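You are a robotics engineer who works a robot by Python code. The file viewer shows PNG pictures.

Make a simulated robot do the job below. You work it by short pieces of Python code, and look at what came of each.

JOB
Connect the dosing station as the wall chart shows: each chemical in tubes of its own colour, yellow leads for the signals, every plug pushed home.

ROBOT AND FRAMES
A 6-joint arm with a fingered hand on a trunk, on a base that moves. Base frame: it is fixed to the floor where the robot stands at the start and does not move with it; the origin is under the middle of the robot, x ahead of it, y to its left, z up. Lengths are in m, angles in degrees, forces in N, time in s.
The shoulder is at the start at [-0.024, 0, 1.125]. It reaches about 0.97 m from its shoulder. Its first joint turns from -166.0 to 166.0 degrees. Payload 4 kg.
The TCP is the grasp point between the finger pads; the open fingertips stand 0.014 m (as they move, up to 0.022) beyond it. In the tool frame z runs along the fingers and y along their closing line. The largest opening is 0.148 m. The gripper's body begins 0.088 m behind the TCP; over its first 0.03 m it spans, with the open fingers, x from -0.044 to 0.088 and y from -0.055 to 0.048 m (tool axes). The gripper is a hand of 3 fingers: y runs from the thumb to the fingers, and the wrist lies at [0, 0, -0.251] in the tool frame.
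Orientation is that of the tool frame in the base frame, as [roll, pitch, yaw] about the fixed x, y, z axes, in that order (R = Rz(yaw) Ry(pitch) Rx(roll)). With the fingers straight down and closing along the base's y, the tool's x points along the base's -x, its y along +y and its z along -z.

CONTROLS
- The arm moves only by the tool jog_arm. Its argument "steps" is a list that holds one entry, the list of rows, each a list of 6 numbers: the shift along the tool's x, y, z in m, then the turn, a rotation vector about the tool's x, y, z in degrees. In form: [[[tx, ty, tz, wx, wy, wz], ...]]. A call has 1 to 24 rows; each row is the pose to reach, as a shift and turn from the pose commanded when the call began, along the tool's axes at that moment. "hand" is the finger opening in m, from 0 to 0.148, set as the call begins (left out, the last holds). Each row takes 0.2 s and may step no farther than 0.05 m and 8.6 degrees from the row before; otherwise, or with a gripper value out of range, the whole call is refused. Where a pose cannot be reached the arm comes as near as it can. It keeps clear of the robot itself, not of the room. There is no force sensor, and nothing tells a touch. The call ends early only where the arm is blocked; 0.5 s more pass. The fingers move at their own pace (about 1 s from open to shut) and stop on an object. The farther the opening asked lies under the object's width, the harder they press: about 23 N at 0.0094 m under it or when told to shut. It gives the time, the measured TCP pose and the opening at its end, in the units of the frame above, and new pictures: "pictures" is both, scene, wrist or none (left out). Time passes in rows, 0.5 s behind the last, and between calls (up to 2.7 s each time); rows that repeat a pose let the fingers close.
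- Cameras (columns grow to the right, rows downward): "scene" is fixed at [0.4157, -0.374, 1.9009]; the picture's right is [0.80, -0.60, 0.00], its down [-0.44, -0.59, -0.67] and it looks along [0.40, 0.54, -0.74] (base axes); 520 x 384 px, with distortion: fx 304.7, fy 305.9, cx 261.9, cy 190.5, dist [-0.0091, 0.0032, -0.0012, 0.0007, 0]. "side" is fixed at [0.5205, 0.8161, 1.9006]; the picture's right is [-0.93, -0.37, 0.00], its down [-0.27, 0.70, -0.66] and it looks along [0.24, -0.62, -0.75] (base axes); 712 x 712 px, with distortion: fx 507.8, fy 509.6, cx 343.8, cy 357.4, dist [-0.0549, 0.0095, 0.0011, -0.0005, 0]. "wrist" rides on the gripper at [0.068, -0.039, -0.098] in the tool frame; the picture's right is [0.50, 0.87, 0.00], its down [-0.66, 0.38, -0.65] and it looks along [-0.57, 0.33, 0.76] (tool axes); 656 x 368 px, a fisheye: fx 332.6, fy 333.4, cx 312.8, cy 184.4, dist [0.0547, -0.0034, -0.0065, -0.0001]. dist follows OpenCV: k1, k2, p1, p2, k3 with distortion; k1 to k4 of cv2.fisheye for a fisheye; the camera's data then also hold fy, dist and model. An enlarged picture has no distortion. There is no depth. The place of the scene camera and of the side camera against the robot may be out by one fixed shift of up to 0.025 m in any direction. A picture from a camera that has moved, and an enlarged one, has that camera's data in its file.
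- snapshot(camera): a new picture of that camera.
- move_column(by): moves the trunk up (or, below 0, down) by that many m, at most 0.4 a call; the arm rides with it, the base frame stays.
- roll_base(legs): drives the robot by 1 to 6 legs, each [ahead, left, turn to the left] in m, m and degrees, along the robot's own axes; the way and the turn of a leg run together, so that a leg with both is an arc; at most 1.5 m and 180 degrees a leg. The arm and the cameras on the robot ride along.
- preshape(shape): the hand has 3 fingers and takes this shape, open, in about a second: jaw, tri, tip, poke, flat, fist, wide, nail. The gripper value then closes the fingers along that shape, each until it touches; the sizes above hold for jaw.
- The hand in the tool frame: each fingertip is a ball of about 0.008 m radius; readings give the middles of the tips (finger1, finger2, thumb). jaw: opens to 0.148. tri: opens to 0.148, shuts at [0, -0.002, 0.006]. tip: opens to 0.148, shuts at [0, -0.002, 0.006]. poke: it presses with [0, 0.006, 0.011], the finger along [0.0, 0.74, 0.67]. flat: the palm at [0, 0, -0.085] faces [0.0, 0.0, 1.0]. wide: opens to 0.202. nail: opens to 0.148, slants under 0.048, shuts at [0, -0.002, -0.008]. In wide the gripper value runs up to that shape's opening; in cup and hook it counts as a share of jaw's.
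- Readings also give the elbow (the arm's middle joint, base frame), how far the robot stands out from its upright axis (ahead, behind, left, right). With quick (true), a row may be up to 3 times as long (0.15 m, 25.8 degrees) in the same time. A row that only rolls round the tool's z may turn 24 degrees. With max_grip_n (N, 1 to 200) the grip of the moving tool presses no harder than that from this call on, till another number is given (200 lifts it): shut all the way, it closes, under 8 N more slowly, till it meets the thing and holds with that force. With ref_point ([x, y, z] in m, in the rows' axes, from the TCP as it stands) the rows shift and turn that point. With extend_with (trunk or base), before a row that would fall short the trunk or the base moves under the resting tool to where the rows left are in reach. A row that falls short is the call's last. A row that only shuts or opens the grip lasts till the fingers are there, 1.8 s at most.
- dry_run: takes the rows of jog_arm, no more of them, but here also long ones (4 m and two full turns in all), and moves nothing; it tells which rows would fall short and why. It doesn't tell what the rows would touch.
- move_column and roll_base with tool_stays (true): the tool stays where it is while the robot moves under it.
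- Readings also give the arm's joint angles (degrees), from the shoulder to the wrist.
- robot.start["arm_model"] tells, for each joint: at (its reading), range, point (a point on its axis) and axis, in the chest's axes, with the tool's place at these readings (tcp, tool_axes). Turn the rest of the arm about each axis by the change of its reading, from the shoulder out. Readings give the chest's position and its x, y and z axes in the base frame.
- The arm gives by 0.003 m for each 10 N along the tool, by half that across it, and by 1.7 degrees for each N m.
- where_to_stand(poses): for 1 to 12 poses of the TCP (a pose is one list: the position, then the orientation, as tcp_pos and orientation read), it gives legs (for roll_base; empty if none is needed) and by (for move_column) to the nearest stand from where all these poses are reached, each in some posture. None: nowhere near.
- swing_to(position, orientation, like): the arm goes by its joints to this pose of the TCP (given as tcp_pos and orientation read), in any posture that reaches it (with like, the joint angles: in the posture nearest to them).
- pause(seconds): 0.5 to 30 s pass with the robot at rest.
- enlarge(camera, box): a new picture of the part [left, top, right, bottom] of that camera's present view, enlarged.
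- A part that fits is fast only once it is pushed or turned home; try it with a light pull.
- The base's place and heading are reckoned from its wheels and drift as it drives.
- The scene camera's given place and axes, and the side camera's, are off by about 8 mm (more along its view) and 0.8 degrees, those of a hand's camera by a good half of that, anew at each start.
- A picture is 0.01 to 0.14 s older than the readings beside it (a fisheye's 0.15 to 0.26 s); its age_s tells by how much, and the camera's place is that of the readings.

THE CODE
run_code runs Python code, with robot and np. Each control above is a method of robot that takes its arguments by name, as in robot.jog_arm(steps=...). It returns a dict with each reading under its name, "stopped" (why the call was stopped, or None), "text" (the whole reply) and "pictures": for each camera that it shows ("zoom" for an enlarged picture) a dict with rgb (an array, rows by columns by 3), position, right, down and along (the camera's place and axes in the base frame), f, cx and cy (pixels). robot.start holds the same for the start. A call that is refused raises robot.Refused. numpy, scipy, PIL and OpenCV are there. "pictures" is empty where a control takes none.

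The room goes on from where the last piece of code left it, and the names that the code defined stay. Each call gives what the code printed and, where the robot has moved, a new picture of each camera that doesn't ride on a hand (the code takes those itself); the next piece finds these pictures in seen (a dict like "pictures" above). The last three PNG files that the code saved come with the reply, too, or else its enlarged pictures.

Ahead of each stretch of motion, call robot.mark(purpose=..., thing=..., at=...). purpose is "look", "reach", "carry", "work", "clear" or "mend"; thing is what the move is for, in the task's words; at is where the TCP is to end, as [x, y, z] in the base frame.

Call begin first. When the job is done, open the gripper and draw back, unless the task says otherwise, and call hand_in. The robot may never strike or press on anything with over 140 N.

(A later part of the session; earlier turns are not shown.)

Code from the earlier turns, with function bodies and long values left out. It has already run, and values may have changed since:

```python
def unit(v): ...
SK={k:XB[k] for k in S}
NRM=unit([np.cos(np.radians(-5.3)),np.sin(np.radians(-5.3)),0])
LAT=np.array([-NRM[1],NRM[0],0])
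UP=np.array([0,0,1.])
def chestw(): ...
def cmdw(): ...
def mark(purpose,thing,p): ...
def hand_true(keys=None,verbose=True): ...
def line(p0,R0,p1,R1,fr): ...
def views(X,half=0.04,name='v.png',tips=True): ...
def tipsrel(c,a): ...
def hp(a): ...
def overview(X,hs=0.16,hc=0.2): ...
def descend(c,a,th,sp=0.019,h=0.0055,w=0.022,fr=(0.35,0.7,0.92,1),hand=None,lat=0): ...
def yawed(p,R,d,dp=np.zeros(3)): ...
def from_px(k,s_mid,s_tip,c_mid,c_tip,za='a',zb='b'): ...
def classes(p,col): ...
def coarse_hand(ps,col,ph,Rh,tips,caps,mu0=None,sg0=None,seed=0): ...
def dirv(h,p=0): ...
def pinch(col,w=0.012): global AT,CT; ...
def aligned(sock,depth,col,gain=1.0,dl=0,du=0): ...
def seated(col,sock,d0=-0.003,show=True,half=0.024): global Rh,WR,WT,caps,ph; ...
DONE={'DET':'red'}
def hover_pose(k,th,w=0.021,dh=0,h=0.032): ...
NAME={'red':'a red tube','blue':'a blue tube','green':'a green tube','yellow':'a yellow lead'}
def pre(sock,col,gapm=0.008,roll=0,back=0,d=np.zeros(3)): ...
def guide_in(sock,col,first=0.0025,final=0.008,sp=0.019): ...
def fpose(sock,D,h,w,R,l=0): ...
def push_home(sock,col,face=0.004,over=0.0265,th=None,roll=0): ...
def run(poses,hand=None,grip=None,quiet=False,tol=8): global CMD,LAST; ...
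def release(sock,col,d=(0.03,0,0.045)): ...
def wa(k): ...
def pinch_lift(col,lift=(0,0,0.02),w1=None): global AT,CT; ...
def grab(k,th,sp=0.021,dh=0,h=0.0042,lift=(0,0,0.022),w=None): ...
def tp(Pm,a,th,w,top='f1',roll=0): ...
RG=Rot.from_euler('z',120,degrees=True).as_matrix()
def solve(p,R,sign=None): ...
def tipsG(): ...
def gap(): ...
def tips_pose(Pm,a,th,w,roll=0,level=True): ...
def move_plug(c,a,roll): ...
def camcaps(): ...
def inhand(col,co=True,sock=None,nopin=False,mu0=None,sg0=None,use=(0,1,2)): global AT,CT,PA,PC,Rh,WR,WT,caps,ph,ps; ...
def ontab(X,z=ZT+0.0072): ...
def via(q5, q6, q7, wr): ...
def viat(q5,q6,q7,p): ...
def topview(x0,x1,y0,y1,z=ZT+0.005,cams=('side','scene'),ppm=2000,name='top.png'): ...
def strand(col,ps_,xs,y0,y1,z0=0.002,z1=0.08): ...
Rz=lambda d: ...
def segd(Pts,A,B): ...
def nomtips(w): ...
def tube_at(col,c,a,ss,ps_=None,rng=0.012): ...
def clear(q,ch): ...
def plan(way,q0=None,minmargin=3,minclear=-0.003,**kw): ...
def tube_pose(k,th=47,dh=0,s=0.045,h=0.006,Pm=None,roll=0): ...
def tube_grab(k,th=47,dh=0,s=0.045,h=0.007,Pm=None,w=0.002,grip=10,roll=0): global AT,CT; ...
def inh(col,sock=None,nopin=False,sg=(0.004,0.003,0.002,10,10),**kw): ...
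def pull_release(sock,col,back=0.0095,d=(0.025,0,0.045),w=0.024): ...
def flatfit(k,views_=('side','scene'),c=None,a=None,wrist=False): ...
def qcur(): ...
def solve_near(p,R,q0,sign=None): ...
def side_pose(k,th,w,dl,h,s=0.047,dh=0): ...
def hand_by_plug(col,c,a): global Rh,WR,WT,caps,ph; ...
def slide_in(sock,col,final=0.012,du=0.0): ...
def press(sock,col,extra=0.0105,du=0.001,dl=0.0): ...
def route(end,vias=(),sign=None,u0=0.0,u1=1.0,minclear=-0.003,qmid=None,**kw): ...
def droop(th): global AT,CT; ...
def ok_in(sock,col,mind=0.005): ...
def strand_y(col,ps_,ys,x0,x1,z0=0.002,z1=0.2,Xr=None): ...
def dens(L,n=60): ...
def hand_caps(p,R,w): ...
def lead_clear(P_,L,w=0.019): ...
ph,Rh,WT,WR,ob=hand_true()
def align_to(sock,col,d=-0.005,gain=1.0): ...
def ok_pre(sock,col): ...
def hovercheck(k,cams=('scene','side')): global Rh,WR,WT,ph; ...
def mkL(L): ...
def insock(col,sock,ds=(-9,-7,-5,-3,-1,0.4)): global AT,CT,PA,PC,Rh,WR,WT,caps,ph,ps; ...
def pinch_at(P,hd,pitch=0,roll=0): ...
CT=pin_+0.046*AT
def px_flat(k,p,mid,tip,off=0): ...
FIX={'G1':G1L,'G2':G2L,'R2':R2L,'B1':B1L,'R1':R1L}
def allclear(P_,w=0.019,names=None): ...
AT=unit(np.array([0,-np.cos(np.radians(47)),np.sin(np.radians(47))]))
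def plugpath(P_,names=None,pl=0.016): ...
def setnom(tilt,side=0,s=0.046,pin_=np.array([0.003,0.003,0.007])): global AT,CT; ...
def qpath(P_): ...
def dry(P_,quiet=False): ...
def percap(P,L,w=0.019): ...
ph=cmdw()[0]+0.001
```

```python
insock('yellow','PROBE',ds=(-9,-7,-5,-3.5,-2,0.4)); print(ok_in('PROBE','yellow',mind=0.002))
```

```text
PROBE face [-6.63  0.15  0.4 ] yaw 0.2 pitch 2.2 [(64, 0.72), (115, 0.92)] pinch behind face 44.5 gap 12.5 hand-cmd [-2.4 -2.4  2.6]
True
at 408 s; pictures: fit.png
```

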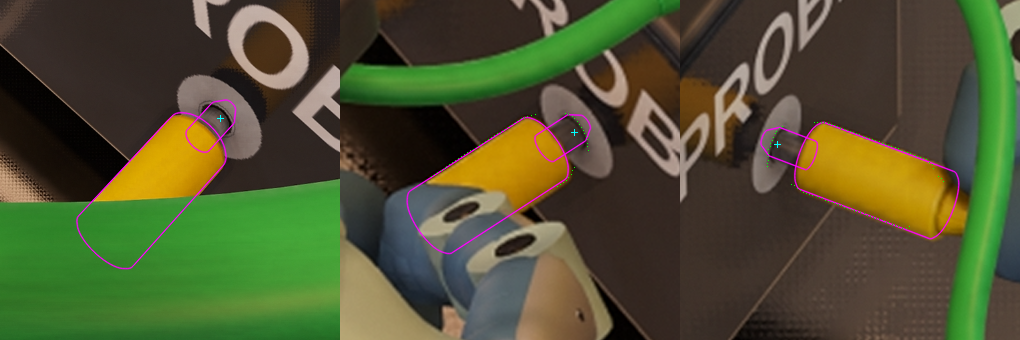

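```python
press('PROBE','yellow',extra=0.009,du=0.0008,dl=-0.0004)
```

```text
t 410.0 err [-7.1  0.2  3.4] [ 0.1  0.  -0.1] w 0.0 tips [[4.0, 4.5, 7.7], [-9.8, -2.5, 8.0], [-0.6, -5.4, 8.2]] q [44. 52. 68. 71. 59. -7.]
at 410 s; pictures: scene, side
```

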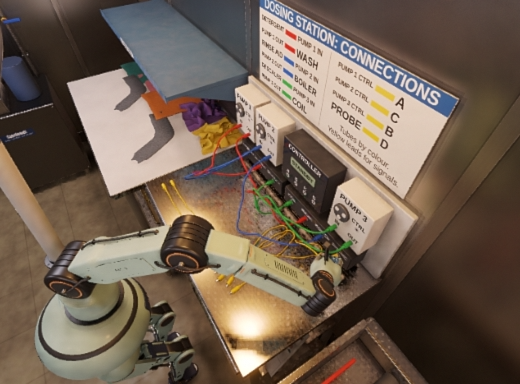

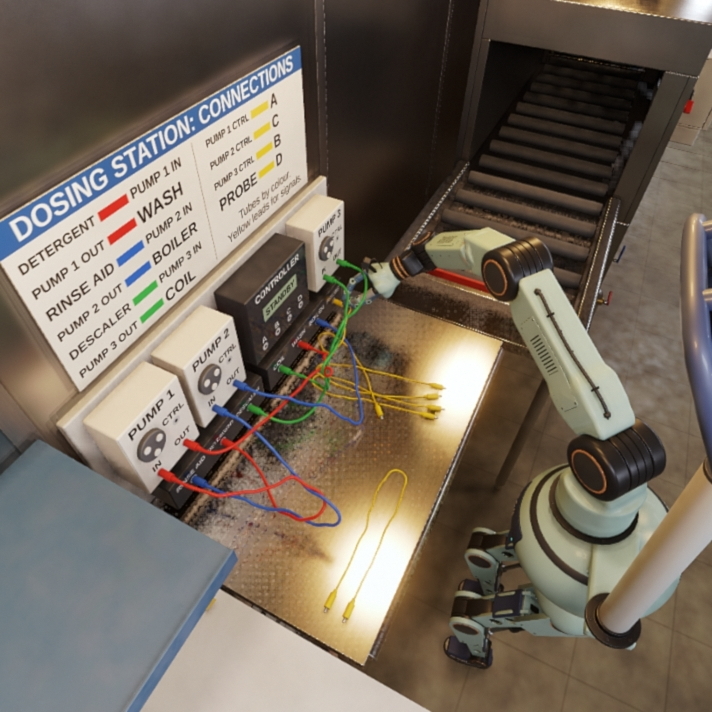

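```python
insock('yellow','PROBE',ds=(-9,-7,-5,-3.5,-2,0.4))
```

```text
PROBE face [-3.53  1.08  0.42] yaw -6.5 pitch 0.9 [(49, 0.9), (97, 0.98)] pinch behind face 39.5 gap 9.6 hand-cmd [-7.1 -0.4  3.4]
at 410 s; pictures: fit.png
```

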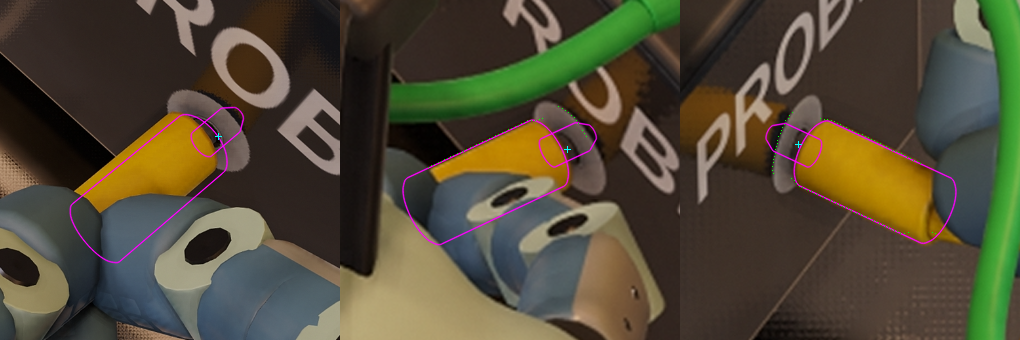

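```python
p,R=cmdw()
mark('mend','yellow plug in PROBE',p-NRM*0.012)
r=run([(p-NRM*d,R) for d in (0.005,0.009,0.012,0.012)],hand=0.016)
```

```text
t 411.1 err [ 0.1 -1.3  3. ] [ 0.  -0.3 -0.2] w 0.0162 tips [[13.0, 8.3, 5.7], [-13.9, 8.3, 5.9], [0.8, -16.3, 6.1]] q [44. 51. 70. 72. 58. -8.]
at 411 s; pictures: scene, side
```

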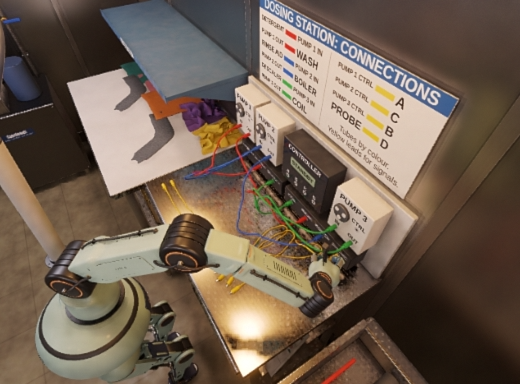

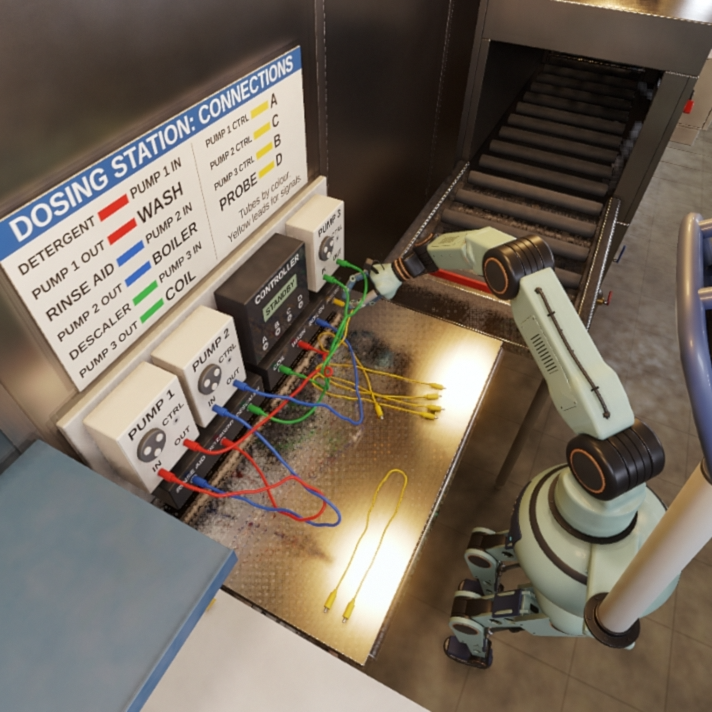

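```python
c,a=seated('yellow','PROBE',-0.003)
hand_true(); tipsrel(c,a)
overview(SK['PROBE']-NRM*0.05,hs=0.07,hc=0.07)
```

```text
PROBE face [-3.59  0.85  0.5 ] yaw -3.9 pitch -0.2 [(66, 0.82), (112, 0.95)]
pnp [] dt [0. 0. 0.] dr [0. 0. 0.] res []
f1 over table 82.7 along -29.3 lat -12.7 up 17.0 dist 21.3
f2 over table 61.8 along -45.9 lat -15.8 up -4.0 dist 16.3
th over table 78.4 along -47.2 lat 7.6 up 12.6 dist 14.7
at 411 s; pictures: seat.png, v.png
```

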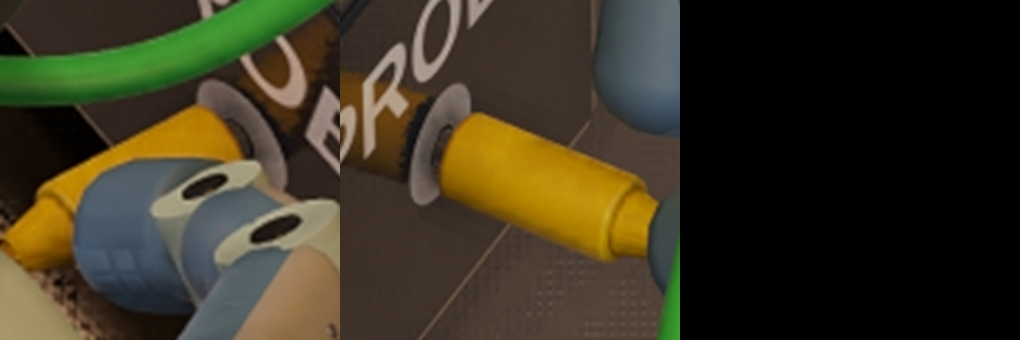

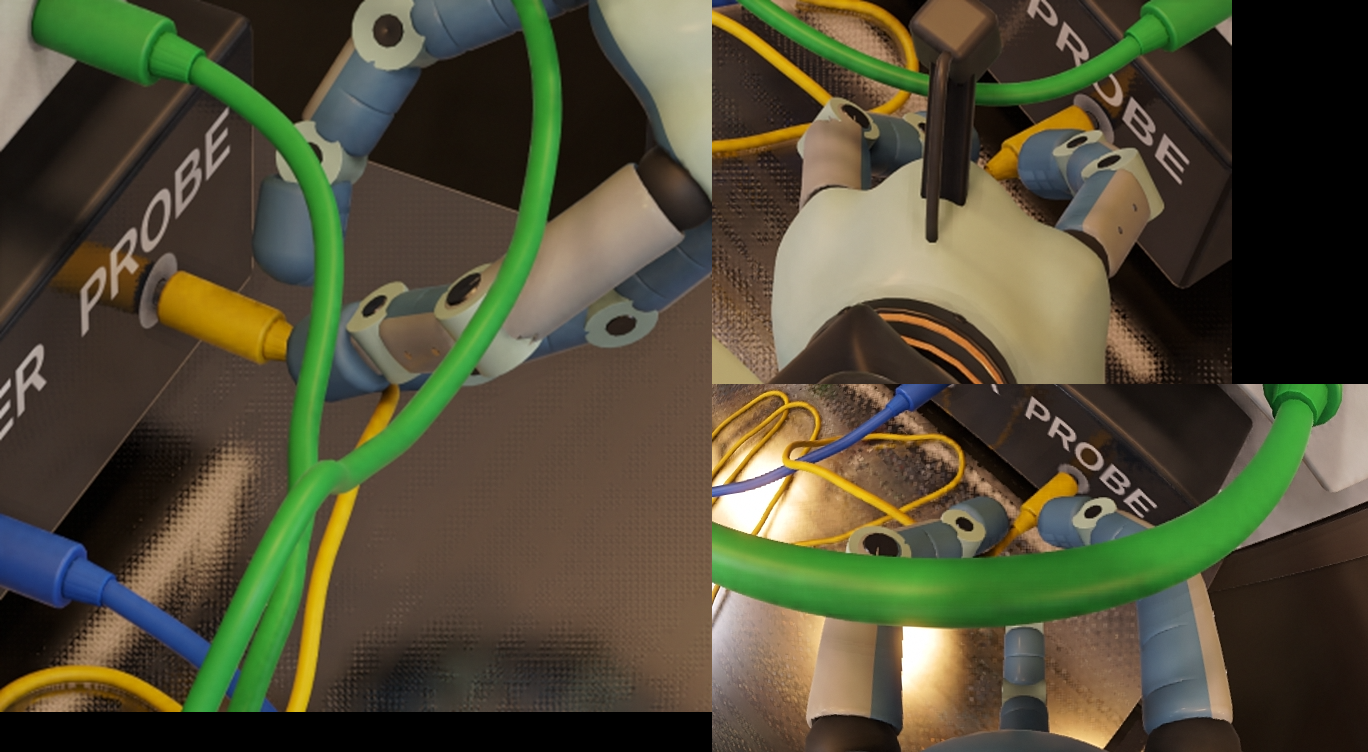

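```python
PIN0=RG.T@np.array([-0.0041,-0.0007,0.0077]); TOP0=RG.T@np.array([0.006,0.0038,0.007]); print(PIN0,TOP0)
def regrip_pose(c,a,tilt,roll,s=0.038,up=0.0,axis=None):
    """hand pose (commanded) whose closed side fingers meet on the plug's axis s behind the face; the hand is squared to the socket's axis"""
    global AT,CT
    P=c-a*s
    th=np.radians(tilt); AT=np.array([0,-np.cos(th),np.sin(th)]); U=np.array([0,-np.sin(th),-np.cos(th)])
    CT=PIN0-U*up+s*AT
    return move_plug(P+NRM*s,NRM,roll)
for tilt,roll in ((60,35),(65,35),(65,45),(70,45)):
    g=regrip_pose(c,a,tilt,roll)
    q=solve(g[0],g[1],1); print(tilt,roll,g[0].round(4),np.degrees(q).round(0),clear(q,chestw()))
    allclear([g,(g[0]+NRM*0.012,g[1])],0.016,['G1','G2','B2'])
```

```text
[0.0014 0.0039 0.0077] [ 0.0003 -0.0071  0.007 ]
60 35 [ 0.8894 -0.1241  0.9621] [ 44.  48.  87. 102.  54. -37.] (np.float64(0.0388294514561332), 'panel0')
G1: 55/12 47/12
G2: 8/12 -0/12
B2: 52/7 49/7
65 35 [ 0.8888 -0.1238  0.9617] [ 43.  48.  90. 111.  56. -45.] (np.float64(0.03928256115946893), 'panel0')
G1: 57/12 48/12
G2: 10/12 0/12
B2: 51/7 47/7
65 45 [ 0.8887 -0.1249  0.9612] [ 44.  51.  88. 109.  61. -34.] (np.float64(0.0392810293217854), 'panel0')
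G1: 72/12 65/12
G2: 18/12 8/12
B2: 54/7 51/7
70 45 [ 0.8881 -0.1245  0.9608] [ 44.  51.  91. 117.  63. -41.] (np.float64(0.03972139207152024), 'panel0')
G1: 73/12 65/12
G2: 21/12 11/12
B2: 53/7 49/7
at 411 s; pictures: none, as the robot has not moved
```

```python
g=regrip_pose(c,a,65,45,s=0.039,up=-0.0005)
p,R=cmdw()
mark('mend','yellow plug in PROBE',g[0])
r=run(line(p,R,g[0],g[1],[0.15,0.4,0.65,0.88,1.0]))
```

```text
t 412.6 err [-0.3 -1.3  2.6] [-0.1 -0.6 -0.4] w 0.0161 tips [[13.0, 8.3, 5.7], [-13.9, 8.3, 5.9], [0.8, -16.3, 6.1]] q [ 44.  51.  88. 110.  61. -35.]
at 413 s; pictures: scene, side
```

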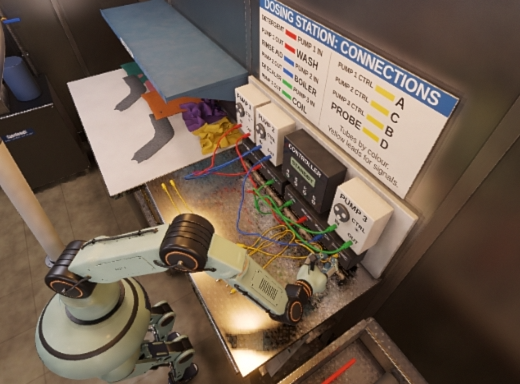

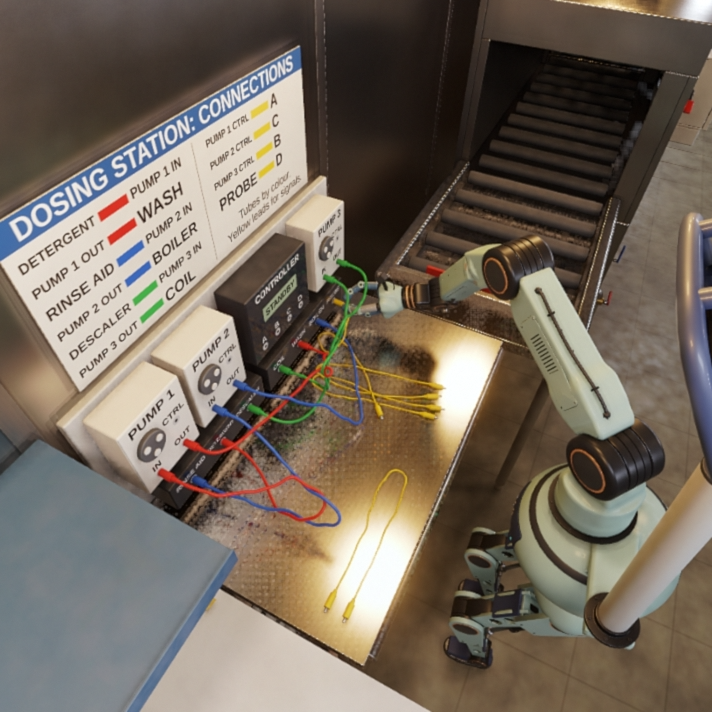

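```python
c,a=seated('yellow','PROBE',-0.0035)
hand_true(); tipsrel(c,a)
def pinchrel(c,a):
    R=Rh@RG if False else None
p,R=cmdw(); Pc=ph+ (R@RG)@PIN0
l=unit(np.cross(UP,a)); u=np.cross(a,l); d=Pc-c; print('closed pinch centre along/left/up',np.round([d@a*1e3,d@l*1e3,d@u*1e3],1), (ph-p).round(4))
views(c-0.035*a,half=0.035)
```

```text
PROBE face [-3.51  0.78  0.36] yaw -4.0 pitch -0.7 [(85, 0.67), (104, 0.78)]
pnp [] dt [0. 0. 0.] dr [0. 0. 0.] res []
f1 over table 78.6 along -32.5 lat -11.8 up 12.8 dist 17.3
f2 over table 54.0 along -42.0 lat -6.9 up -12.0 dist 13.8
th over table 74.5 along -43.3 lat 13.1 up 8.5 dist 15.6
closed pinch centre along/left/up [-39.4   0.3  -1. ] [-0.0003 -0.0013  0.0026]
at 413 s; pictures: seat.png, v.png
```

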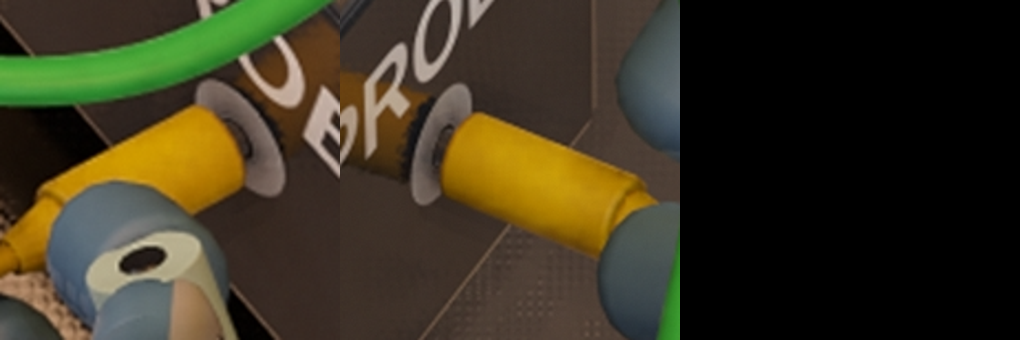

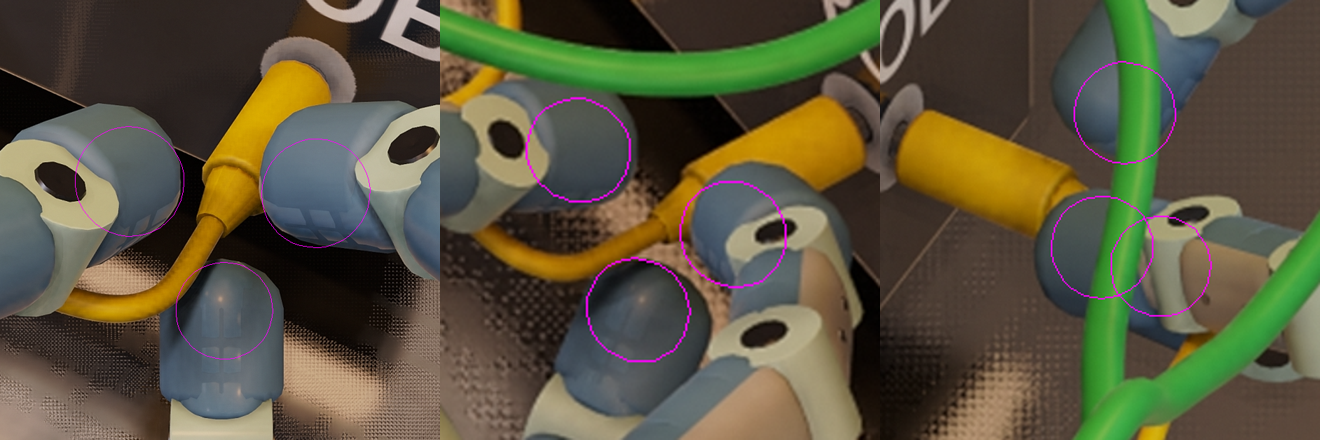

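```python
p,R=cmdw()
mark('work','yellow plug in PROBE',p+NRM*0.012)
r=run([(p,R)],hand=0.0,grip=10); print(gap())
```

```text
t 413.7 err [-2.7 -1.3  2.5] [-0.1 -0.6 -0.4] w 0.0 tips [[5.1, 3.9, 7.7], [-11.2, 6.5, 6.8], [0.1, -5.9, 8.5]] q [ 44.  51.  88. 110.  61. -35.]
16.862384173064026
at 414 s; pictures: scene, side
```

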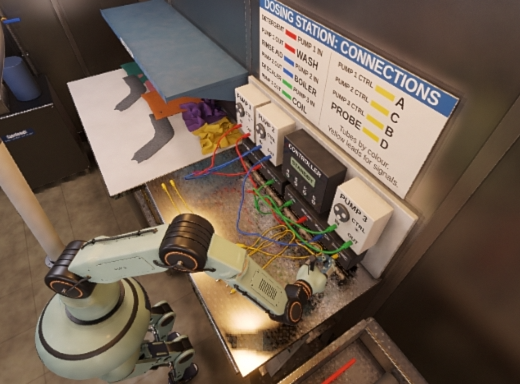

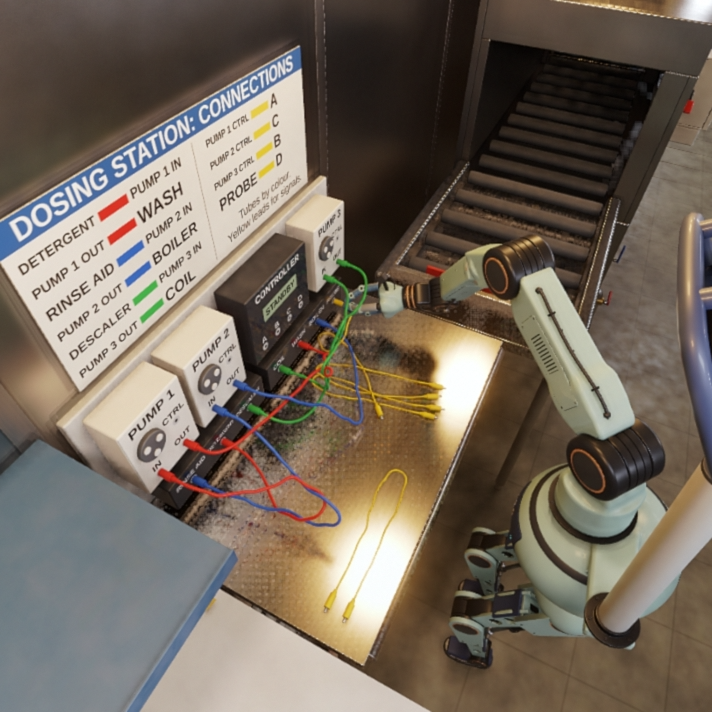

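```python
insock('yellow','PROBE',ds=(-7,-5,-3.5,-2,0.4)); tipsrel(PC,PA)
```

```text
PROBE face [-3.36  0.09 -0.13] yaw -4.1 pitch 0.7 [(82, 0.62), (101, 0.84)] pinch behind face 42.2 gap 16.9 hand-cmd [-2.5 -1.5  2.5]
f1 over table 72.0 along -37.2 lat -5.4 up 7.5 dist 9.2
f2 over table 56.6 along -43.4 lat -5.2 up -7.8 dist 9.4
th over table 70.0 along -41.0 lat 4.8 up 5.5 dist 7.3
at 414 s; pictures: fit.png
```

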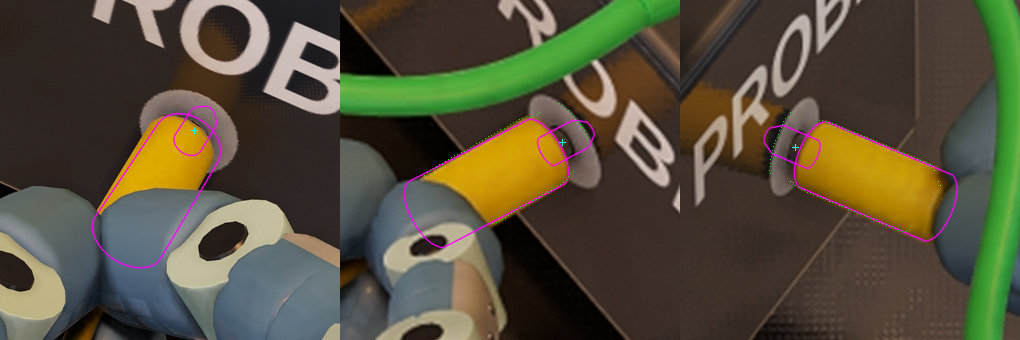

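```python
def ypress(sock,extra=0.006,gain=1.15,s=0.041,dl=0.0,du=0.0):
    """straighten the plug about its pin, then push along the socket's axis"""
    p,R=cmdw(); d=PC-SK[sock]
    rear=d-PA*s                       # the gripped point relative to the socket
    lat=-(rear@LAT)*gain+dl; up=-(rear@UP)*gain+du; go=-(d@NRM)+extra
    print('shift',np.round([go*1e3,lat*1e3,up*1e3],1))
    off=LAT*lat+UP*up
    rows=[(p+off*0.7+NRM*go*0.1,R),(p+off+NRM*go*0.35,R),(p+off+NRM*go*0.65,R),(p+off+NRM*go*0.9,R),(p+off+NRM*go,R)]
    mark('work','yellow plug in '+NAME.get(sock,sock),rows[-1][0])
    return run(rows)
print(NAME)
r=ypress('PROBE',extra=0.0055)
```

```text
{'red': 'a red tube', 'blue': 'a blue tube', 'green': 'a green tube', 'yellow': 'a yellow lead'}
shift [ 8.9 -3.5  0.7]
t 415.0 err [-5.9 -0.8  2.4] [-0.  -0.5 -0.3] w 0.0 tips [[4.1, 2.6, 5.0], [-9.3, 5.6, 7.1], [0.1, -6.9, 6.6]] q [ 44.  51.  87. 109.  61. -34.]
at 415 s; pictures: scene, side
```

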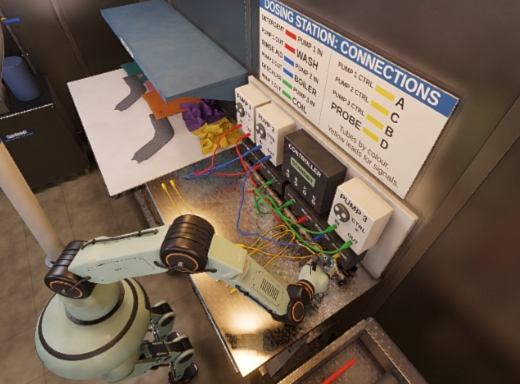

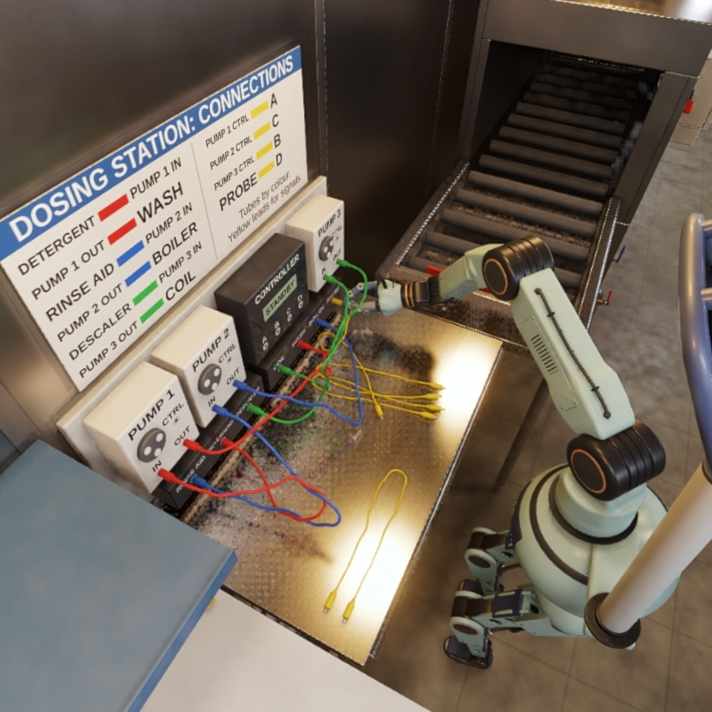

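```python
insock('yellow','PROBE',ds=(-5,-3.5,-2,-1,0.4)); tipsrel(PC,PA)
```

```text
PROBE face [ 0.29 -0.11  0.17] yaw -0.2 pitch -1.4 [(87, 0.63), (104, 0.98)] pinch behind face 40.8 gap 15.6 hand-cmd [-5.8 -1.4  2.4]
f1 over table 72.8 along -38.8 lat -5.3 up 6.6 dist 8.5
f2 over table 59.1 along -40.7 lat -4.8 up -7.1 dist 8.6
th over table 71.5 along -40.8 lat 4.8 up 5.2 dist 7.1
at 415 s; pictures: fit.png
```

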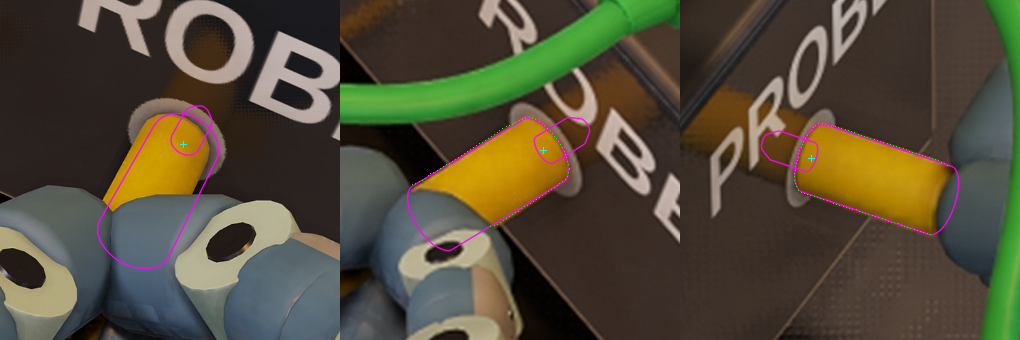

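```python
p,R=cmdw(); d=(0.04,-0.022,0.024)
allclear([(p-NRM*0.0075+f*(-NRM*d[0]+LAT*d[1]+UP*d[2]),R) for f in (0,0.25,0.5,0.75,1)],0.022,['G1','G2'])
pull_release('PROBE','yellow',back=0.0075,d=d,w=0.02)
```

```text
G1: 74/8 74/8 76/8 79/7 82/7
G2: 19/12 32/12 45/12 48/8 47/8
t 416.3 err [-0.  -1.1  1.2] [ 0.  -0.5 -0.4] w 0.0 tips [[4.1, 2.6, 5.0], [-9.3, 5.6, 7.1], [0.1, -6.9, 6.6]] q [ 44.  51.  88. 110.  61. -35.]
t 418.7 err [-3.  -2.   2.6] [ 0.  -0.5 -0.3] w 0.021 tips [[14.7, 9.2, 5.9], [-15.8, 8.7, 6.1], [0.5, -17.3, 6.2]] q [ 49.  47.  92. 106.  64. -34.]
at 419 s; pictures: scene, side
```

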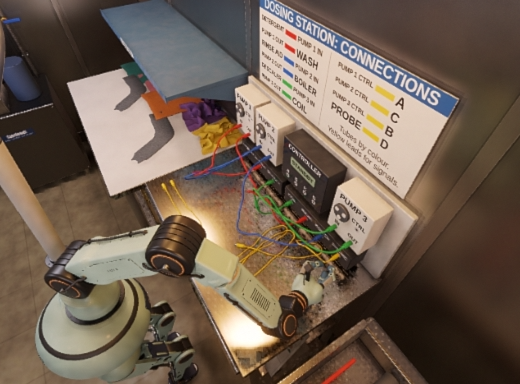

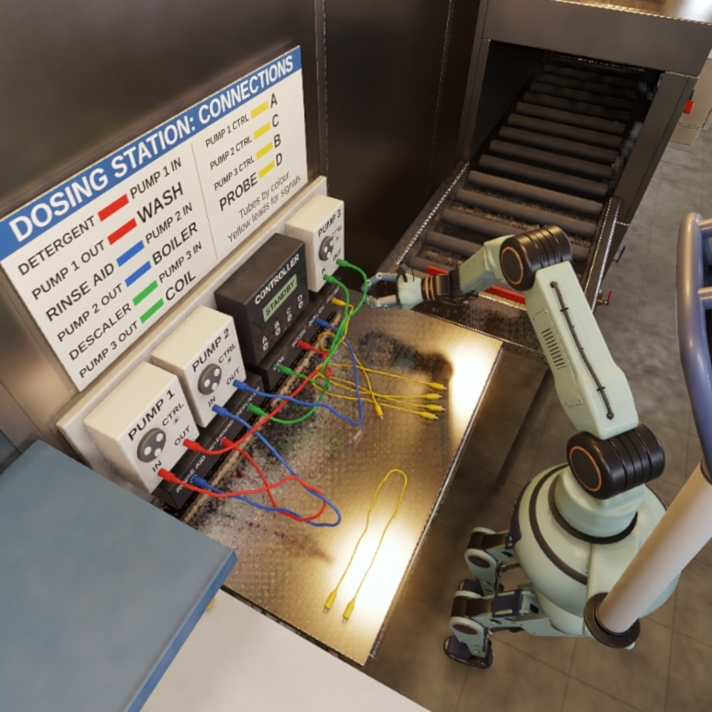

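```python
seated('yellow','PROBE',0)
overview(np.array([0.76,0.02,0.93]),hs=0.22,hc=0.24)
```

```text
PROBE face [0.46 0.02 0.14] yaw 1.7 pitch 1.1 [(114, 0.61), (132, 0.7)]
at 419 s; pictures: seat.png, v.png
```

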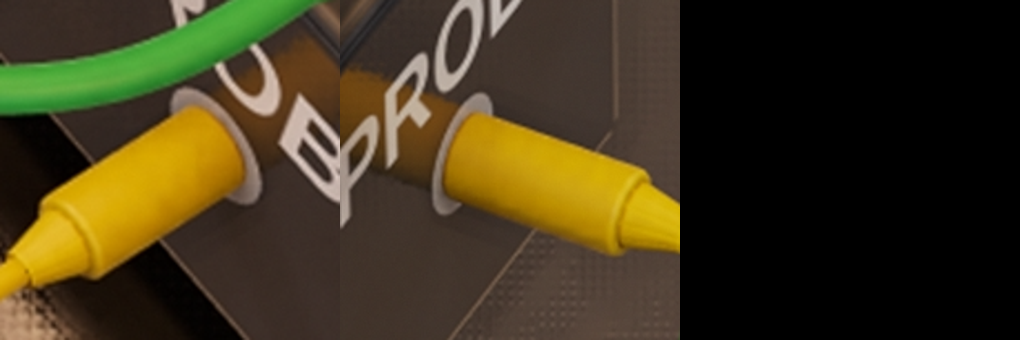

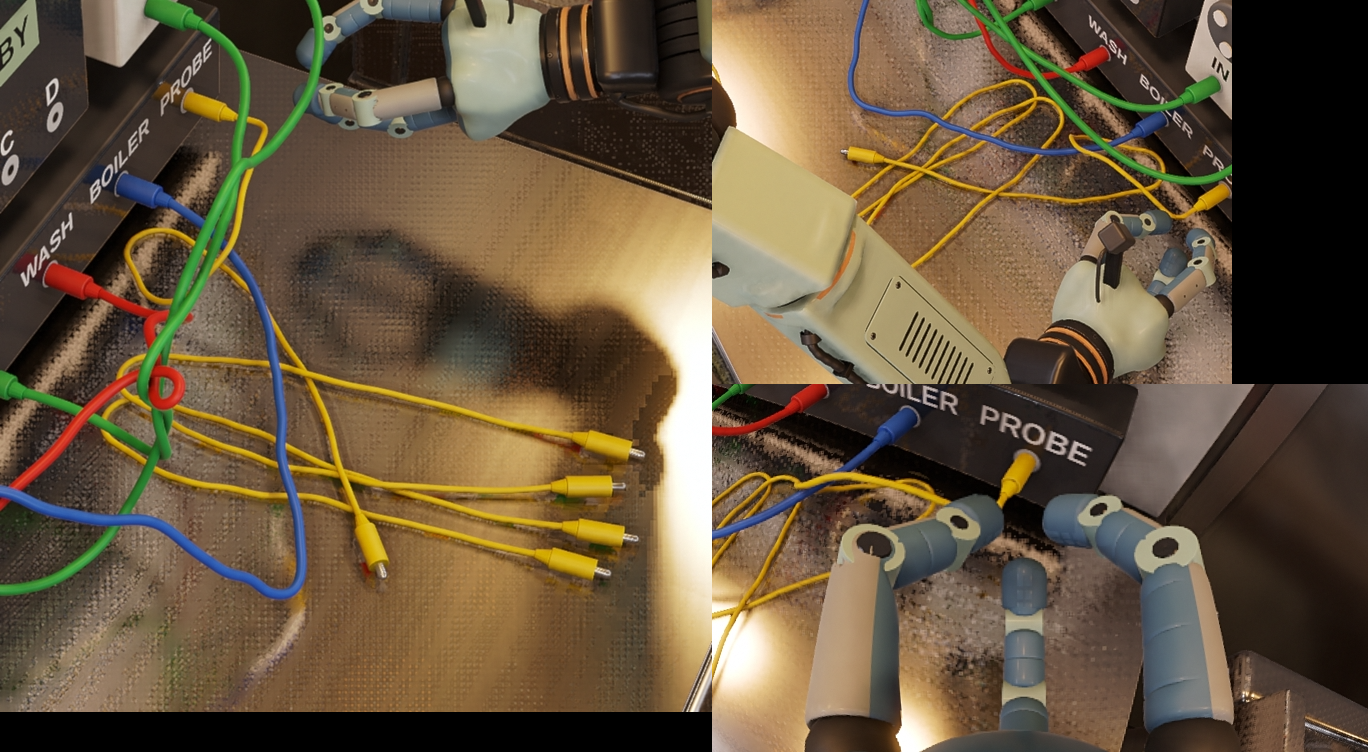

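```python
DONE['PROBE']='Y2a'
for k in ['Y3a','Y3b','Y4a','Y4b','Y2b']:
    flatfit(k,('side','scene') if k=='Y2b' else ('side',))
setnom(47)
for th in (46,40):
  for dh in (-22,-12,0):
    g=tube_pose('Y2b',th,dh,s=0.040,h=0.007)
    print(th,dh,g[0].round(3),np.degrees(solve(g[0],g[1],1)).round(0)); allclear([g],0.017,['G1','G2','B2'])
```

```text
Y3a [0.5873 0.0025 0.8989] heading -179.5 pitch 1.2 [(156, 0.66)]
Y3b [0.5913 0.0329 0.8989] heading -156.5 pitch -2.0 [(158, 0.68)]
Y4a [0.5747 0.0667 0.8989] heading -169.4 pitch -2.8 [(170, 0.56)]
Y4b [0.5836 0.0962 0.8989] heading -175.6 pitch -3.8 [(172, 0.85)]
Y2b [0.7012 0.1401 0.8988] heading 128.0 pitch -3.9 [(135, 0.82), (135, 0.65)]
46 -22 [0.726 0.108 0.907] [ 29.  48.  81.  34.  83. -92.]
G1: 34/10
G2: -0/10
B2: 5/5
46 -12 [0.726 0.108 0.907] [ 26.  50.  75.  29.  88. -95.]
G1: 5/10
G2: -28/10
B2: -5/5
46 0 [0.726 0.108 0.907] [  23.   53.   69.   22.   94. -100.]
G1: -29/10
G2: -49/10
B2: -14/5
40 -22 [0.726 0.109 0.907] [ 27.  44.  85.  32.  77. -91.]
G1: 34/10
G2: 7/10
B2: 2/5
40 -12 [0.726 0.109 0.907] [ 25.  46.  80.  27.  82. -95.]
G1: 11/10
G2: -16/10
B2: -7/5
40 0 [0.726 0.109 0.907] [  23.   49.   75.   21.   87. -100.]
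G1: -17/10
G2: -39/10
B2: -15/5
at 419 s; pictures: 2539_zoom.png, 2540_zoom.png, 2541_zoom.png
```

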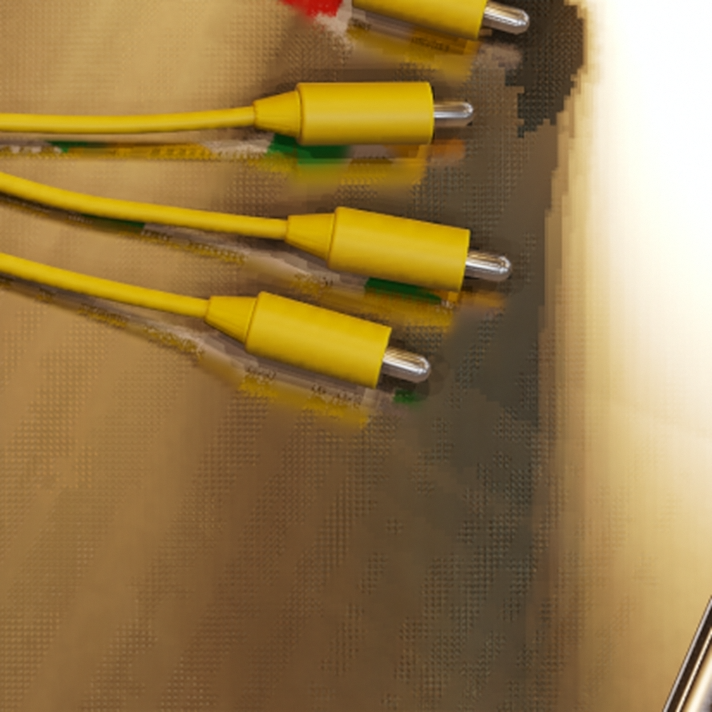

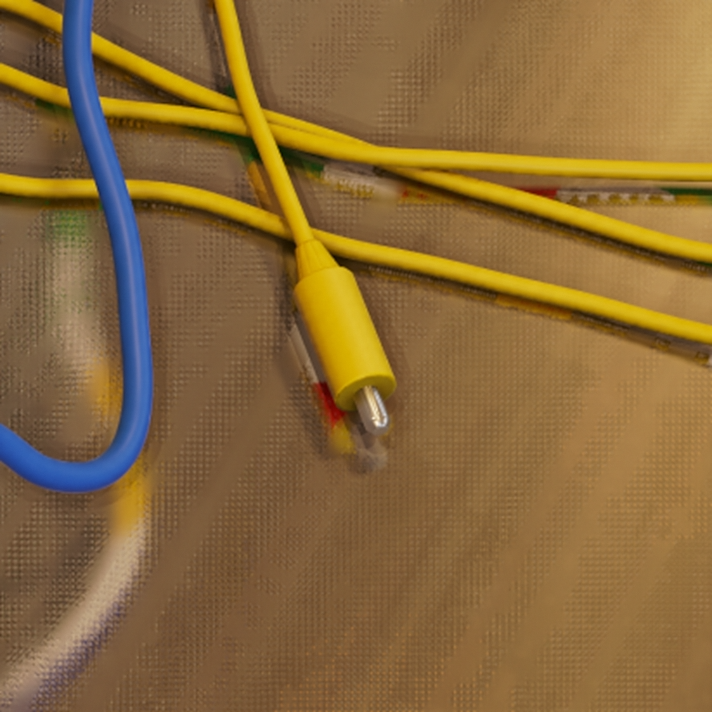

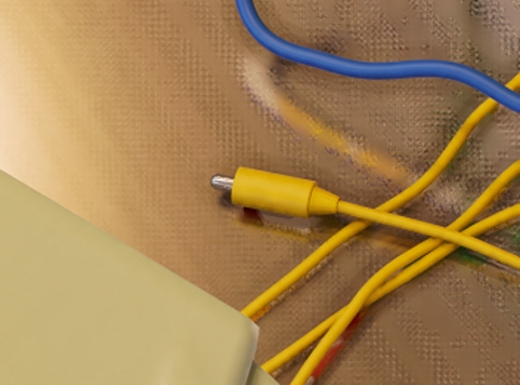

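```python
FIX['Y2']=dens(np.array([(0.90,-0.127,0.9575),(0.872,-0.12,0.955),(0.86,-0.05,0.955),(0.85,0.0,0.955),(0.87,0.0,0.92)]))
setnom(47)
hov=tube_pose('Y2b',44,-20,s=0.039,h=0.04)
P_=route(hov,[np.array([0.79,-0.135,0.99]),np.array([0.725,-0.03,0.995]),np.array([0.71,0.07,0.975])],sign=1,u0=0.05,u1=0.9,vp=0.038,vr=7.5)
allclear(P_,0.018,['G1','G2','B2','Y2']); dry(P_)
```

```text
rows 22 min clear 0.053 table0 at 21 margin 30 min|q6| 64 end q [ 28.  44.  82.  32.  85. -91.]
(0.825 -0.144 0.987 h-19 p11 r46) (0.768 -0.117 0.992 h-2 p12 r32) (0.741 -0.075 0.994 h19 p12 r21) (0.727 -0.037 0.995 h40 p9 r11) (0.719 -0.002 0.993 h60 p4 r4) (0.712 0.037 0.985 h81 p-1 r0) (0.711 0.079 0.970 h102 p-4 r-1) (0.725 0.109 0.940 h108 p-3 r-0) (0.725 0.109 0.940 h108 p-3 r-0)
G1: 90/7 105/6 112/0 111/0 108/1 105/1 103/1 103/1 103/1 102/1 103/1 104/1 105/1 106/1 106/2 100/9 88/9 76/9 63/9 49/9 37/9 31/10
G2: 55/7 61/1 62/1 63/1 64/1 64/1 66/1 70/1 73/1 77/1 80/1 83/2 87/2 87/9 79/9 71/9 62/9 52/9 40/9 27/10 13/10 6/10
B2: 104/6 111/6 114/6 115/6 115/6 113/6 111/6 107/0 102/0 98/0 96/3 91/3 86/3 80/3 74/3 66/4 57/4 48/4 38/4 23/4 8/4 -0/5
Y2: 41/3 65/3 77/0 86/0 93/0 98/0 102/0 105/0 108/0 109/3 108/3 107/3 105/4 101/4 99/4 95/5 89/5 87/5 87/5 86/5 77/9 71/9
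every row is in reach
at 419 s; pictures: scene, side
```

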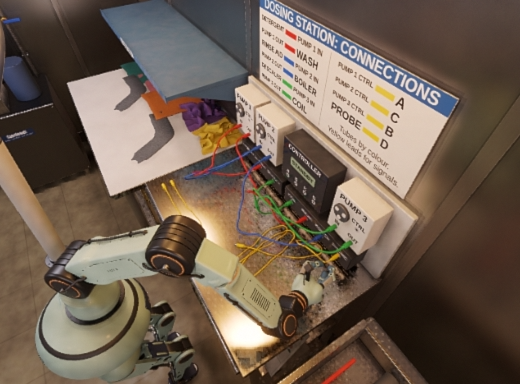

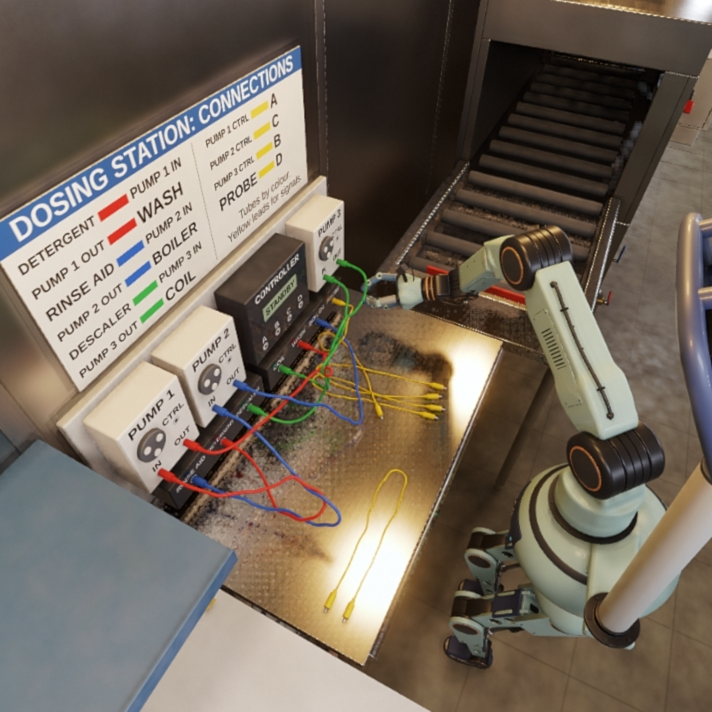

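```python
mark('reach','yellow lead plug',tube_pose('Y2b',44,-20,s=0.039,h=0.007)[0])
r=run(P_,hand=0.017)
```

```text
t 423.4 err [-0.5 -1.3  0. ] [ 0.2 -0.4 -0.1] w 0.0162 tips [[13.2, 8.8, 6.3], [-14.7, 8.2, 5.5], [-0.5, -16.0, 5.7]] q [ 28.  44.  82.  32.  84. -91.]
at 423 s; pictures: scene, side
```

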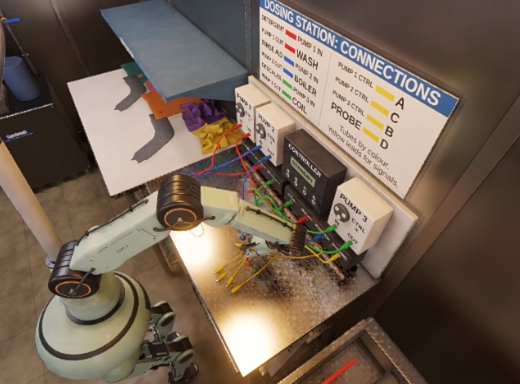

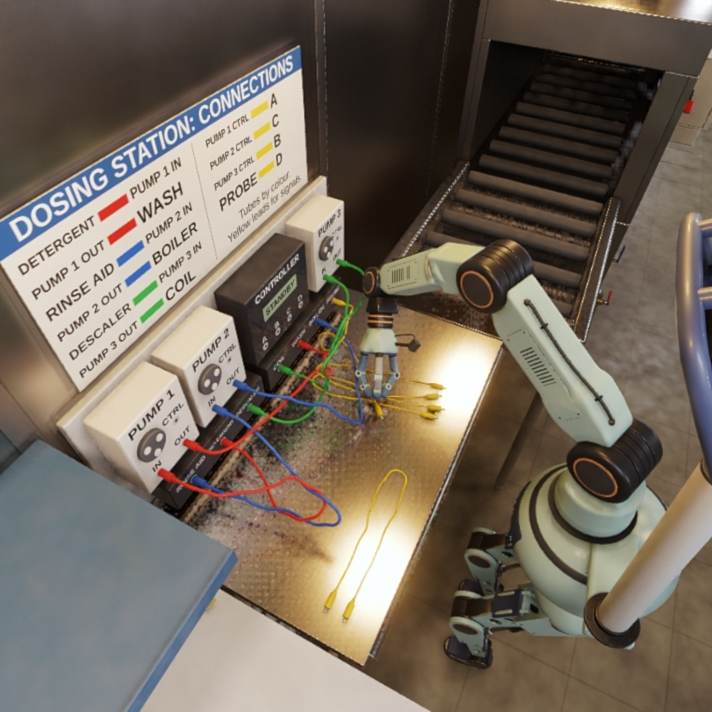

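```python
hovercheck('Y2b')
```

```text
socks 0 true-cmd [-0.5 -1.2  0. ]
f1 over table 54.3 along -28.6 lat -5.1 up 46.3 dist 46.5
f2 over table 38.0 along -49.1 lat -11.6 up 28.5 dist 30.7
th over table 37.8 along -39.2 lat 14.7 up 29.0 dist 32.5
at 423 s; pictures: fit.png
```

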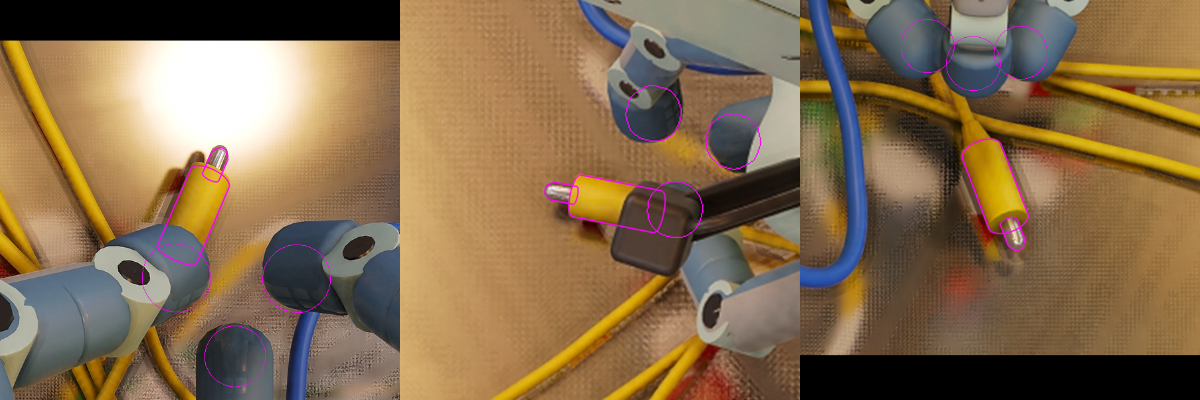

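```python
tube_grab('Y2b',44,-20,s=0.039,h=0.0062,w=0.0)
```

```text
t 424.7 err [-4.  -1.   4.4] [ 0.1  0.  -0. ] w 0.0173 tips [[13.2, 8.8, 6.3], [-14.3, 8.6, 6.0], [-0.9, -13.4, 3.9]] q [ 28.  47.  82.  32.  82. -92.]
t 425.9 err [-2.5 -2.3  3.3] [ 0.1 -0.2  0.1] w 0.002 tips [[9.6, 5.2, 6.4], [-6.8, 5.0, 7.6], [-0.1, -8.3, 4.8]] q [ 28.  47.  82.  32.  82. -93.]
at 426 s; pictures: scene, side
```

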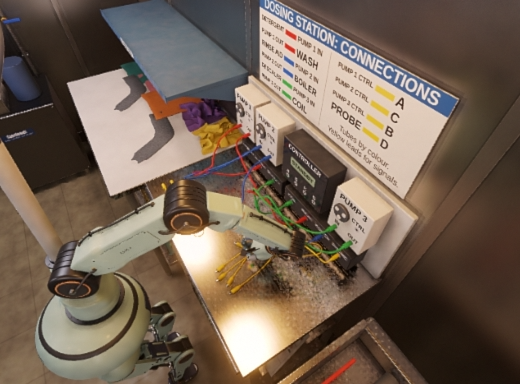

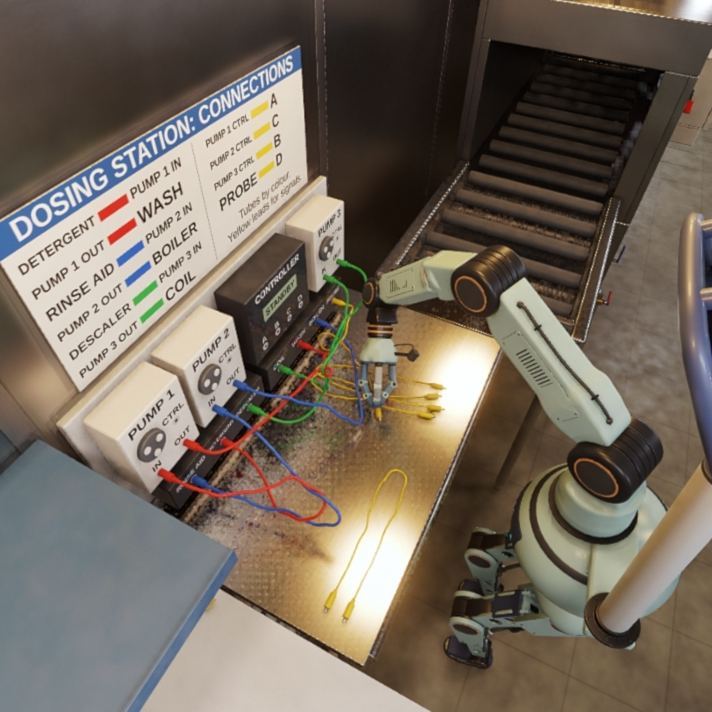

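```python
inh('yellow')
overview(np.array([0.72,0.115,0.91]),hs=0.05,hc=0.07)
```

```text
t 425.9 w 0.002 gap 15.2 tilt 44.0 side -12.5 | (along,left,up) R,L,top [[-43.6, -7.0, 5.5], [-42.8, 8.1, 6.9], [-32.6, -1.2, 16.3]] [(118, 0.82), (25, 0.32), (83, 0.9)] socks 0 [0.7015 0.1472 0.8965] heading 120.6 pitch -0.0
at 426 s; pictures: fit.png, v.png
```

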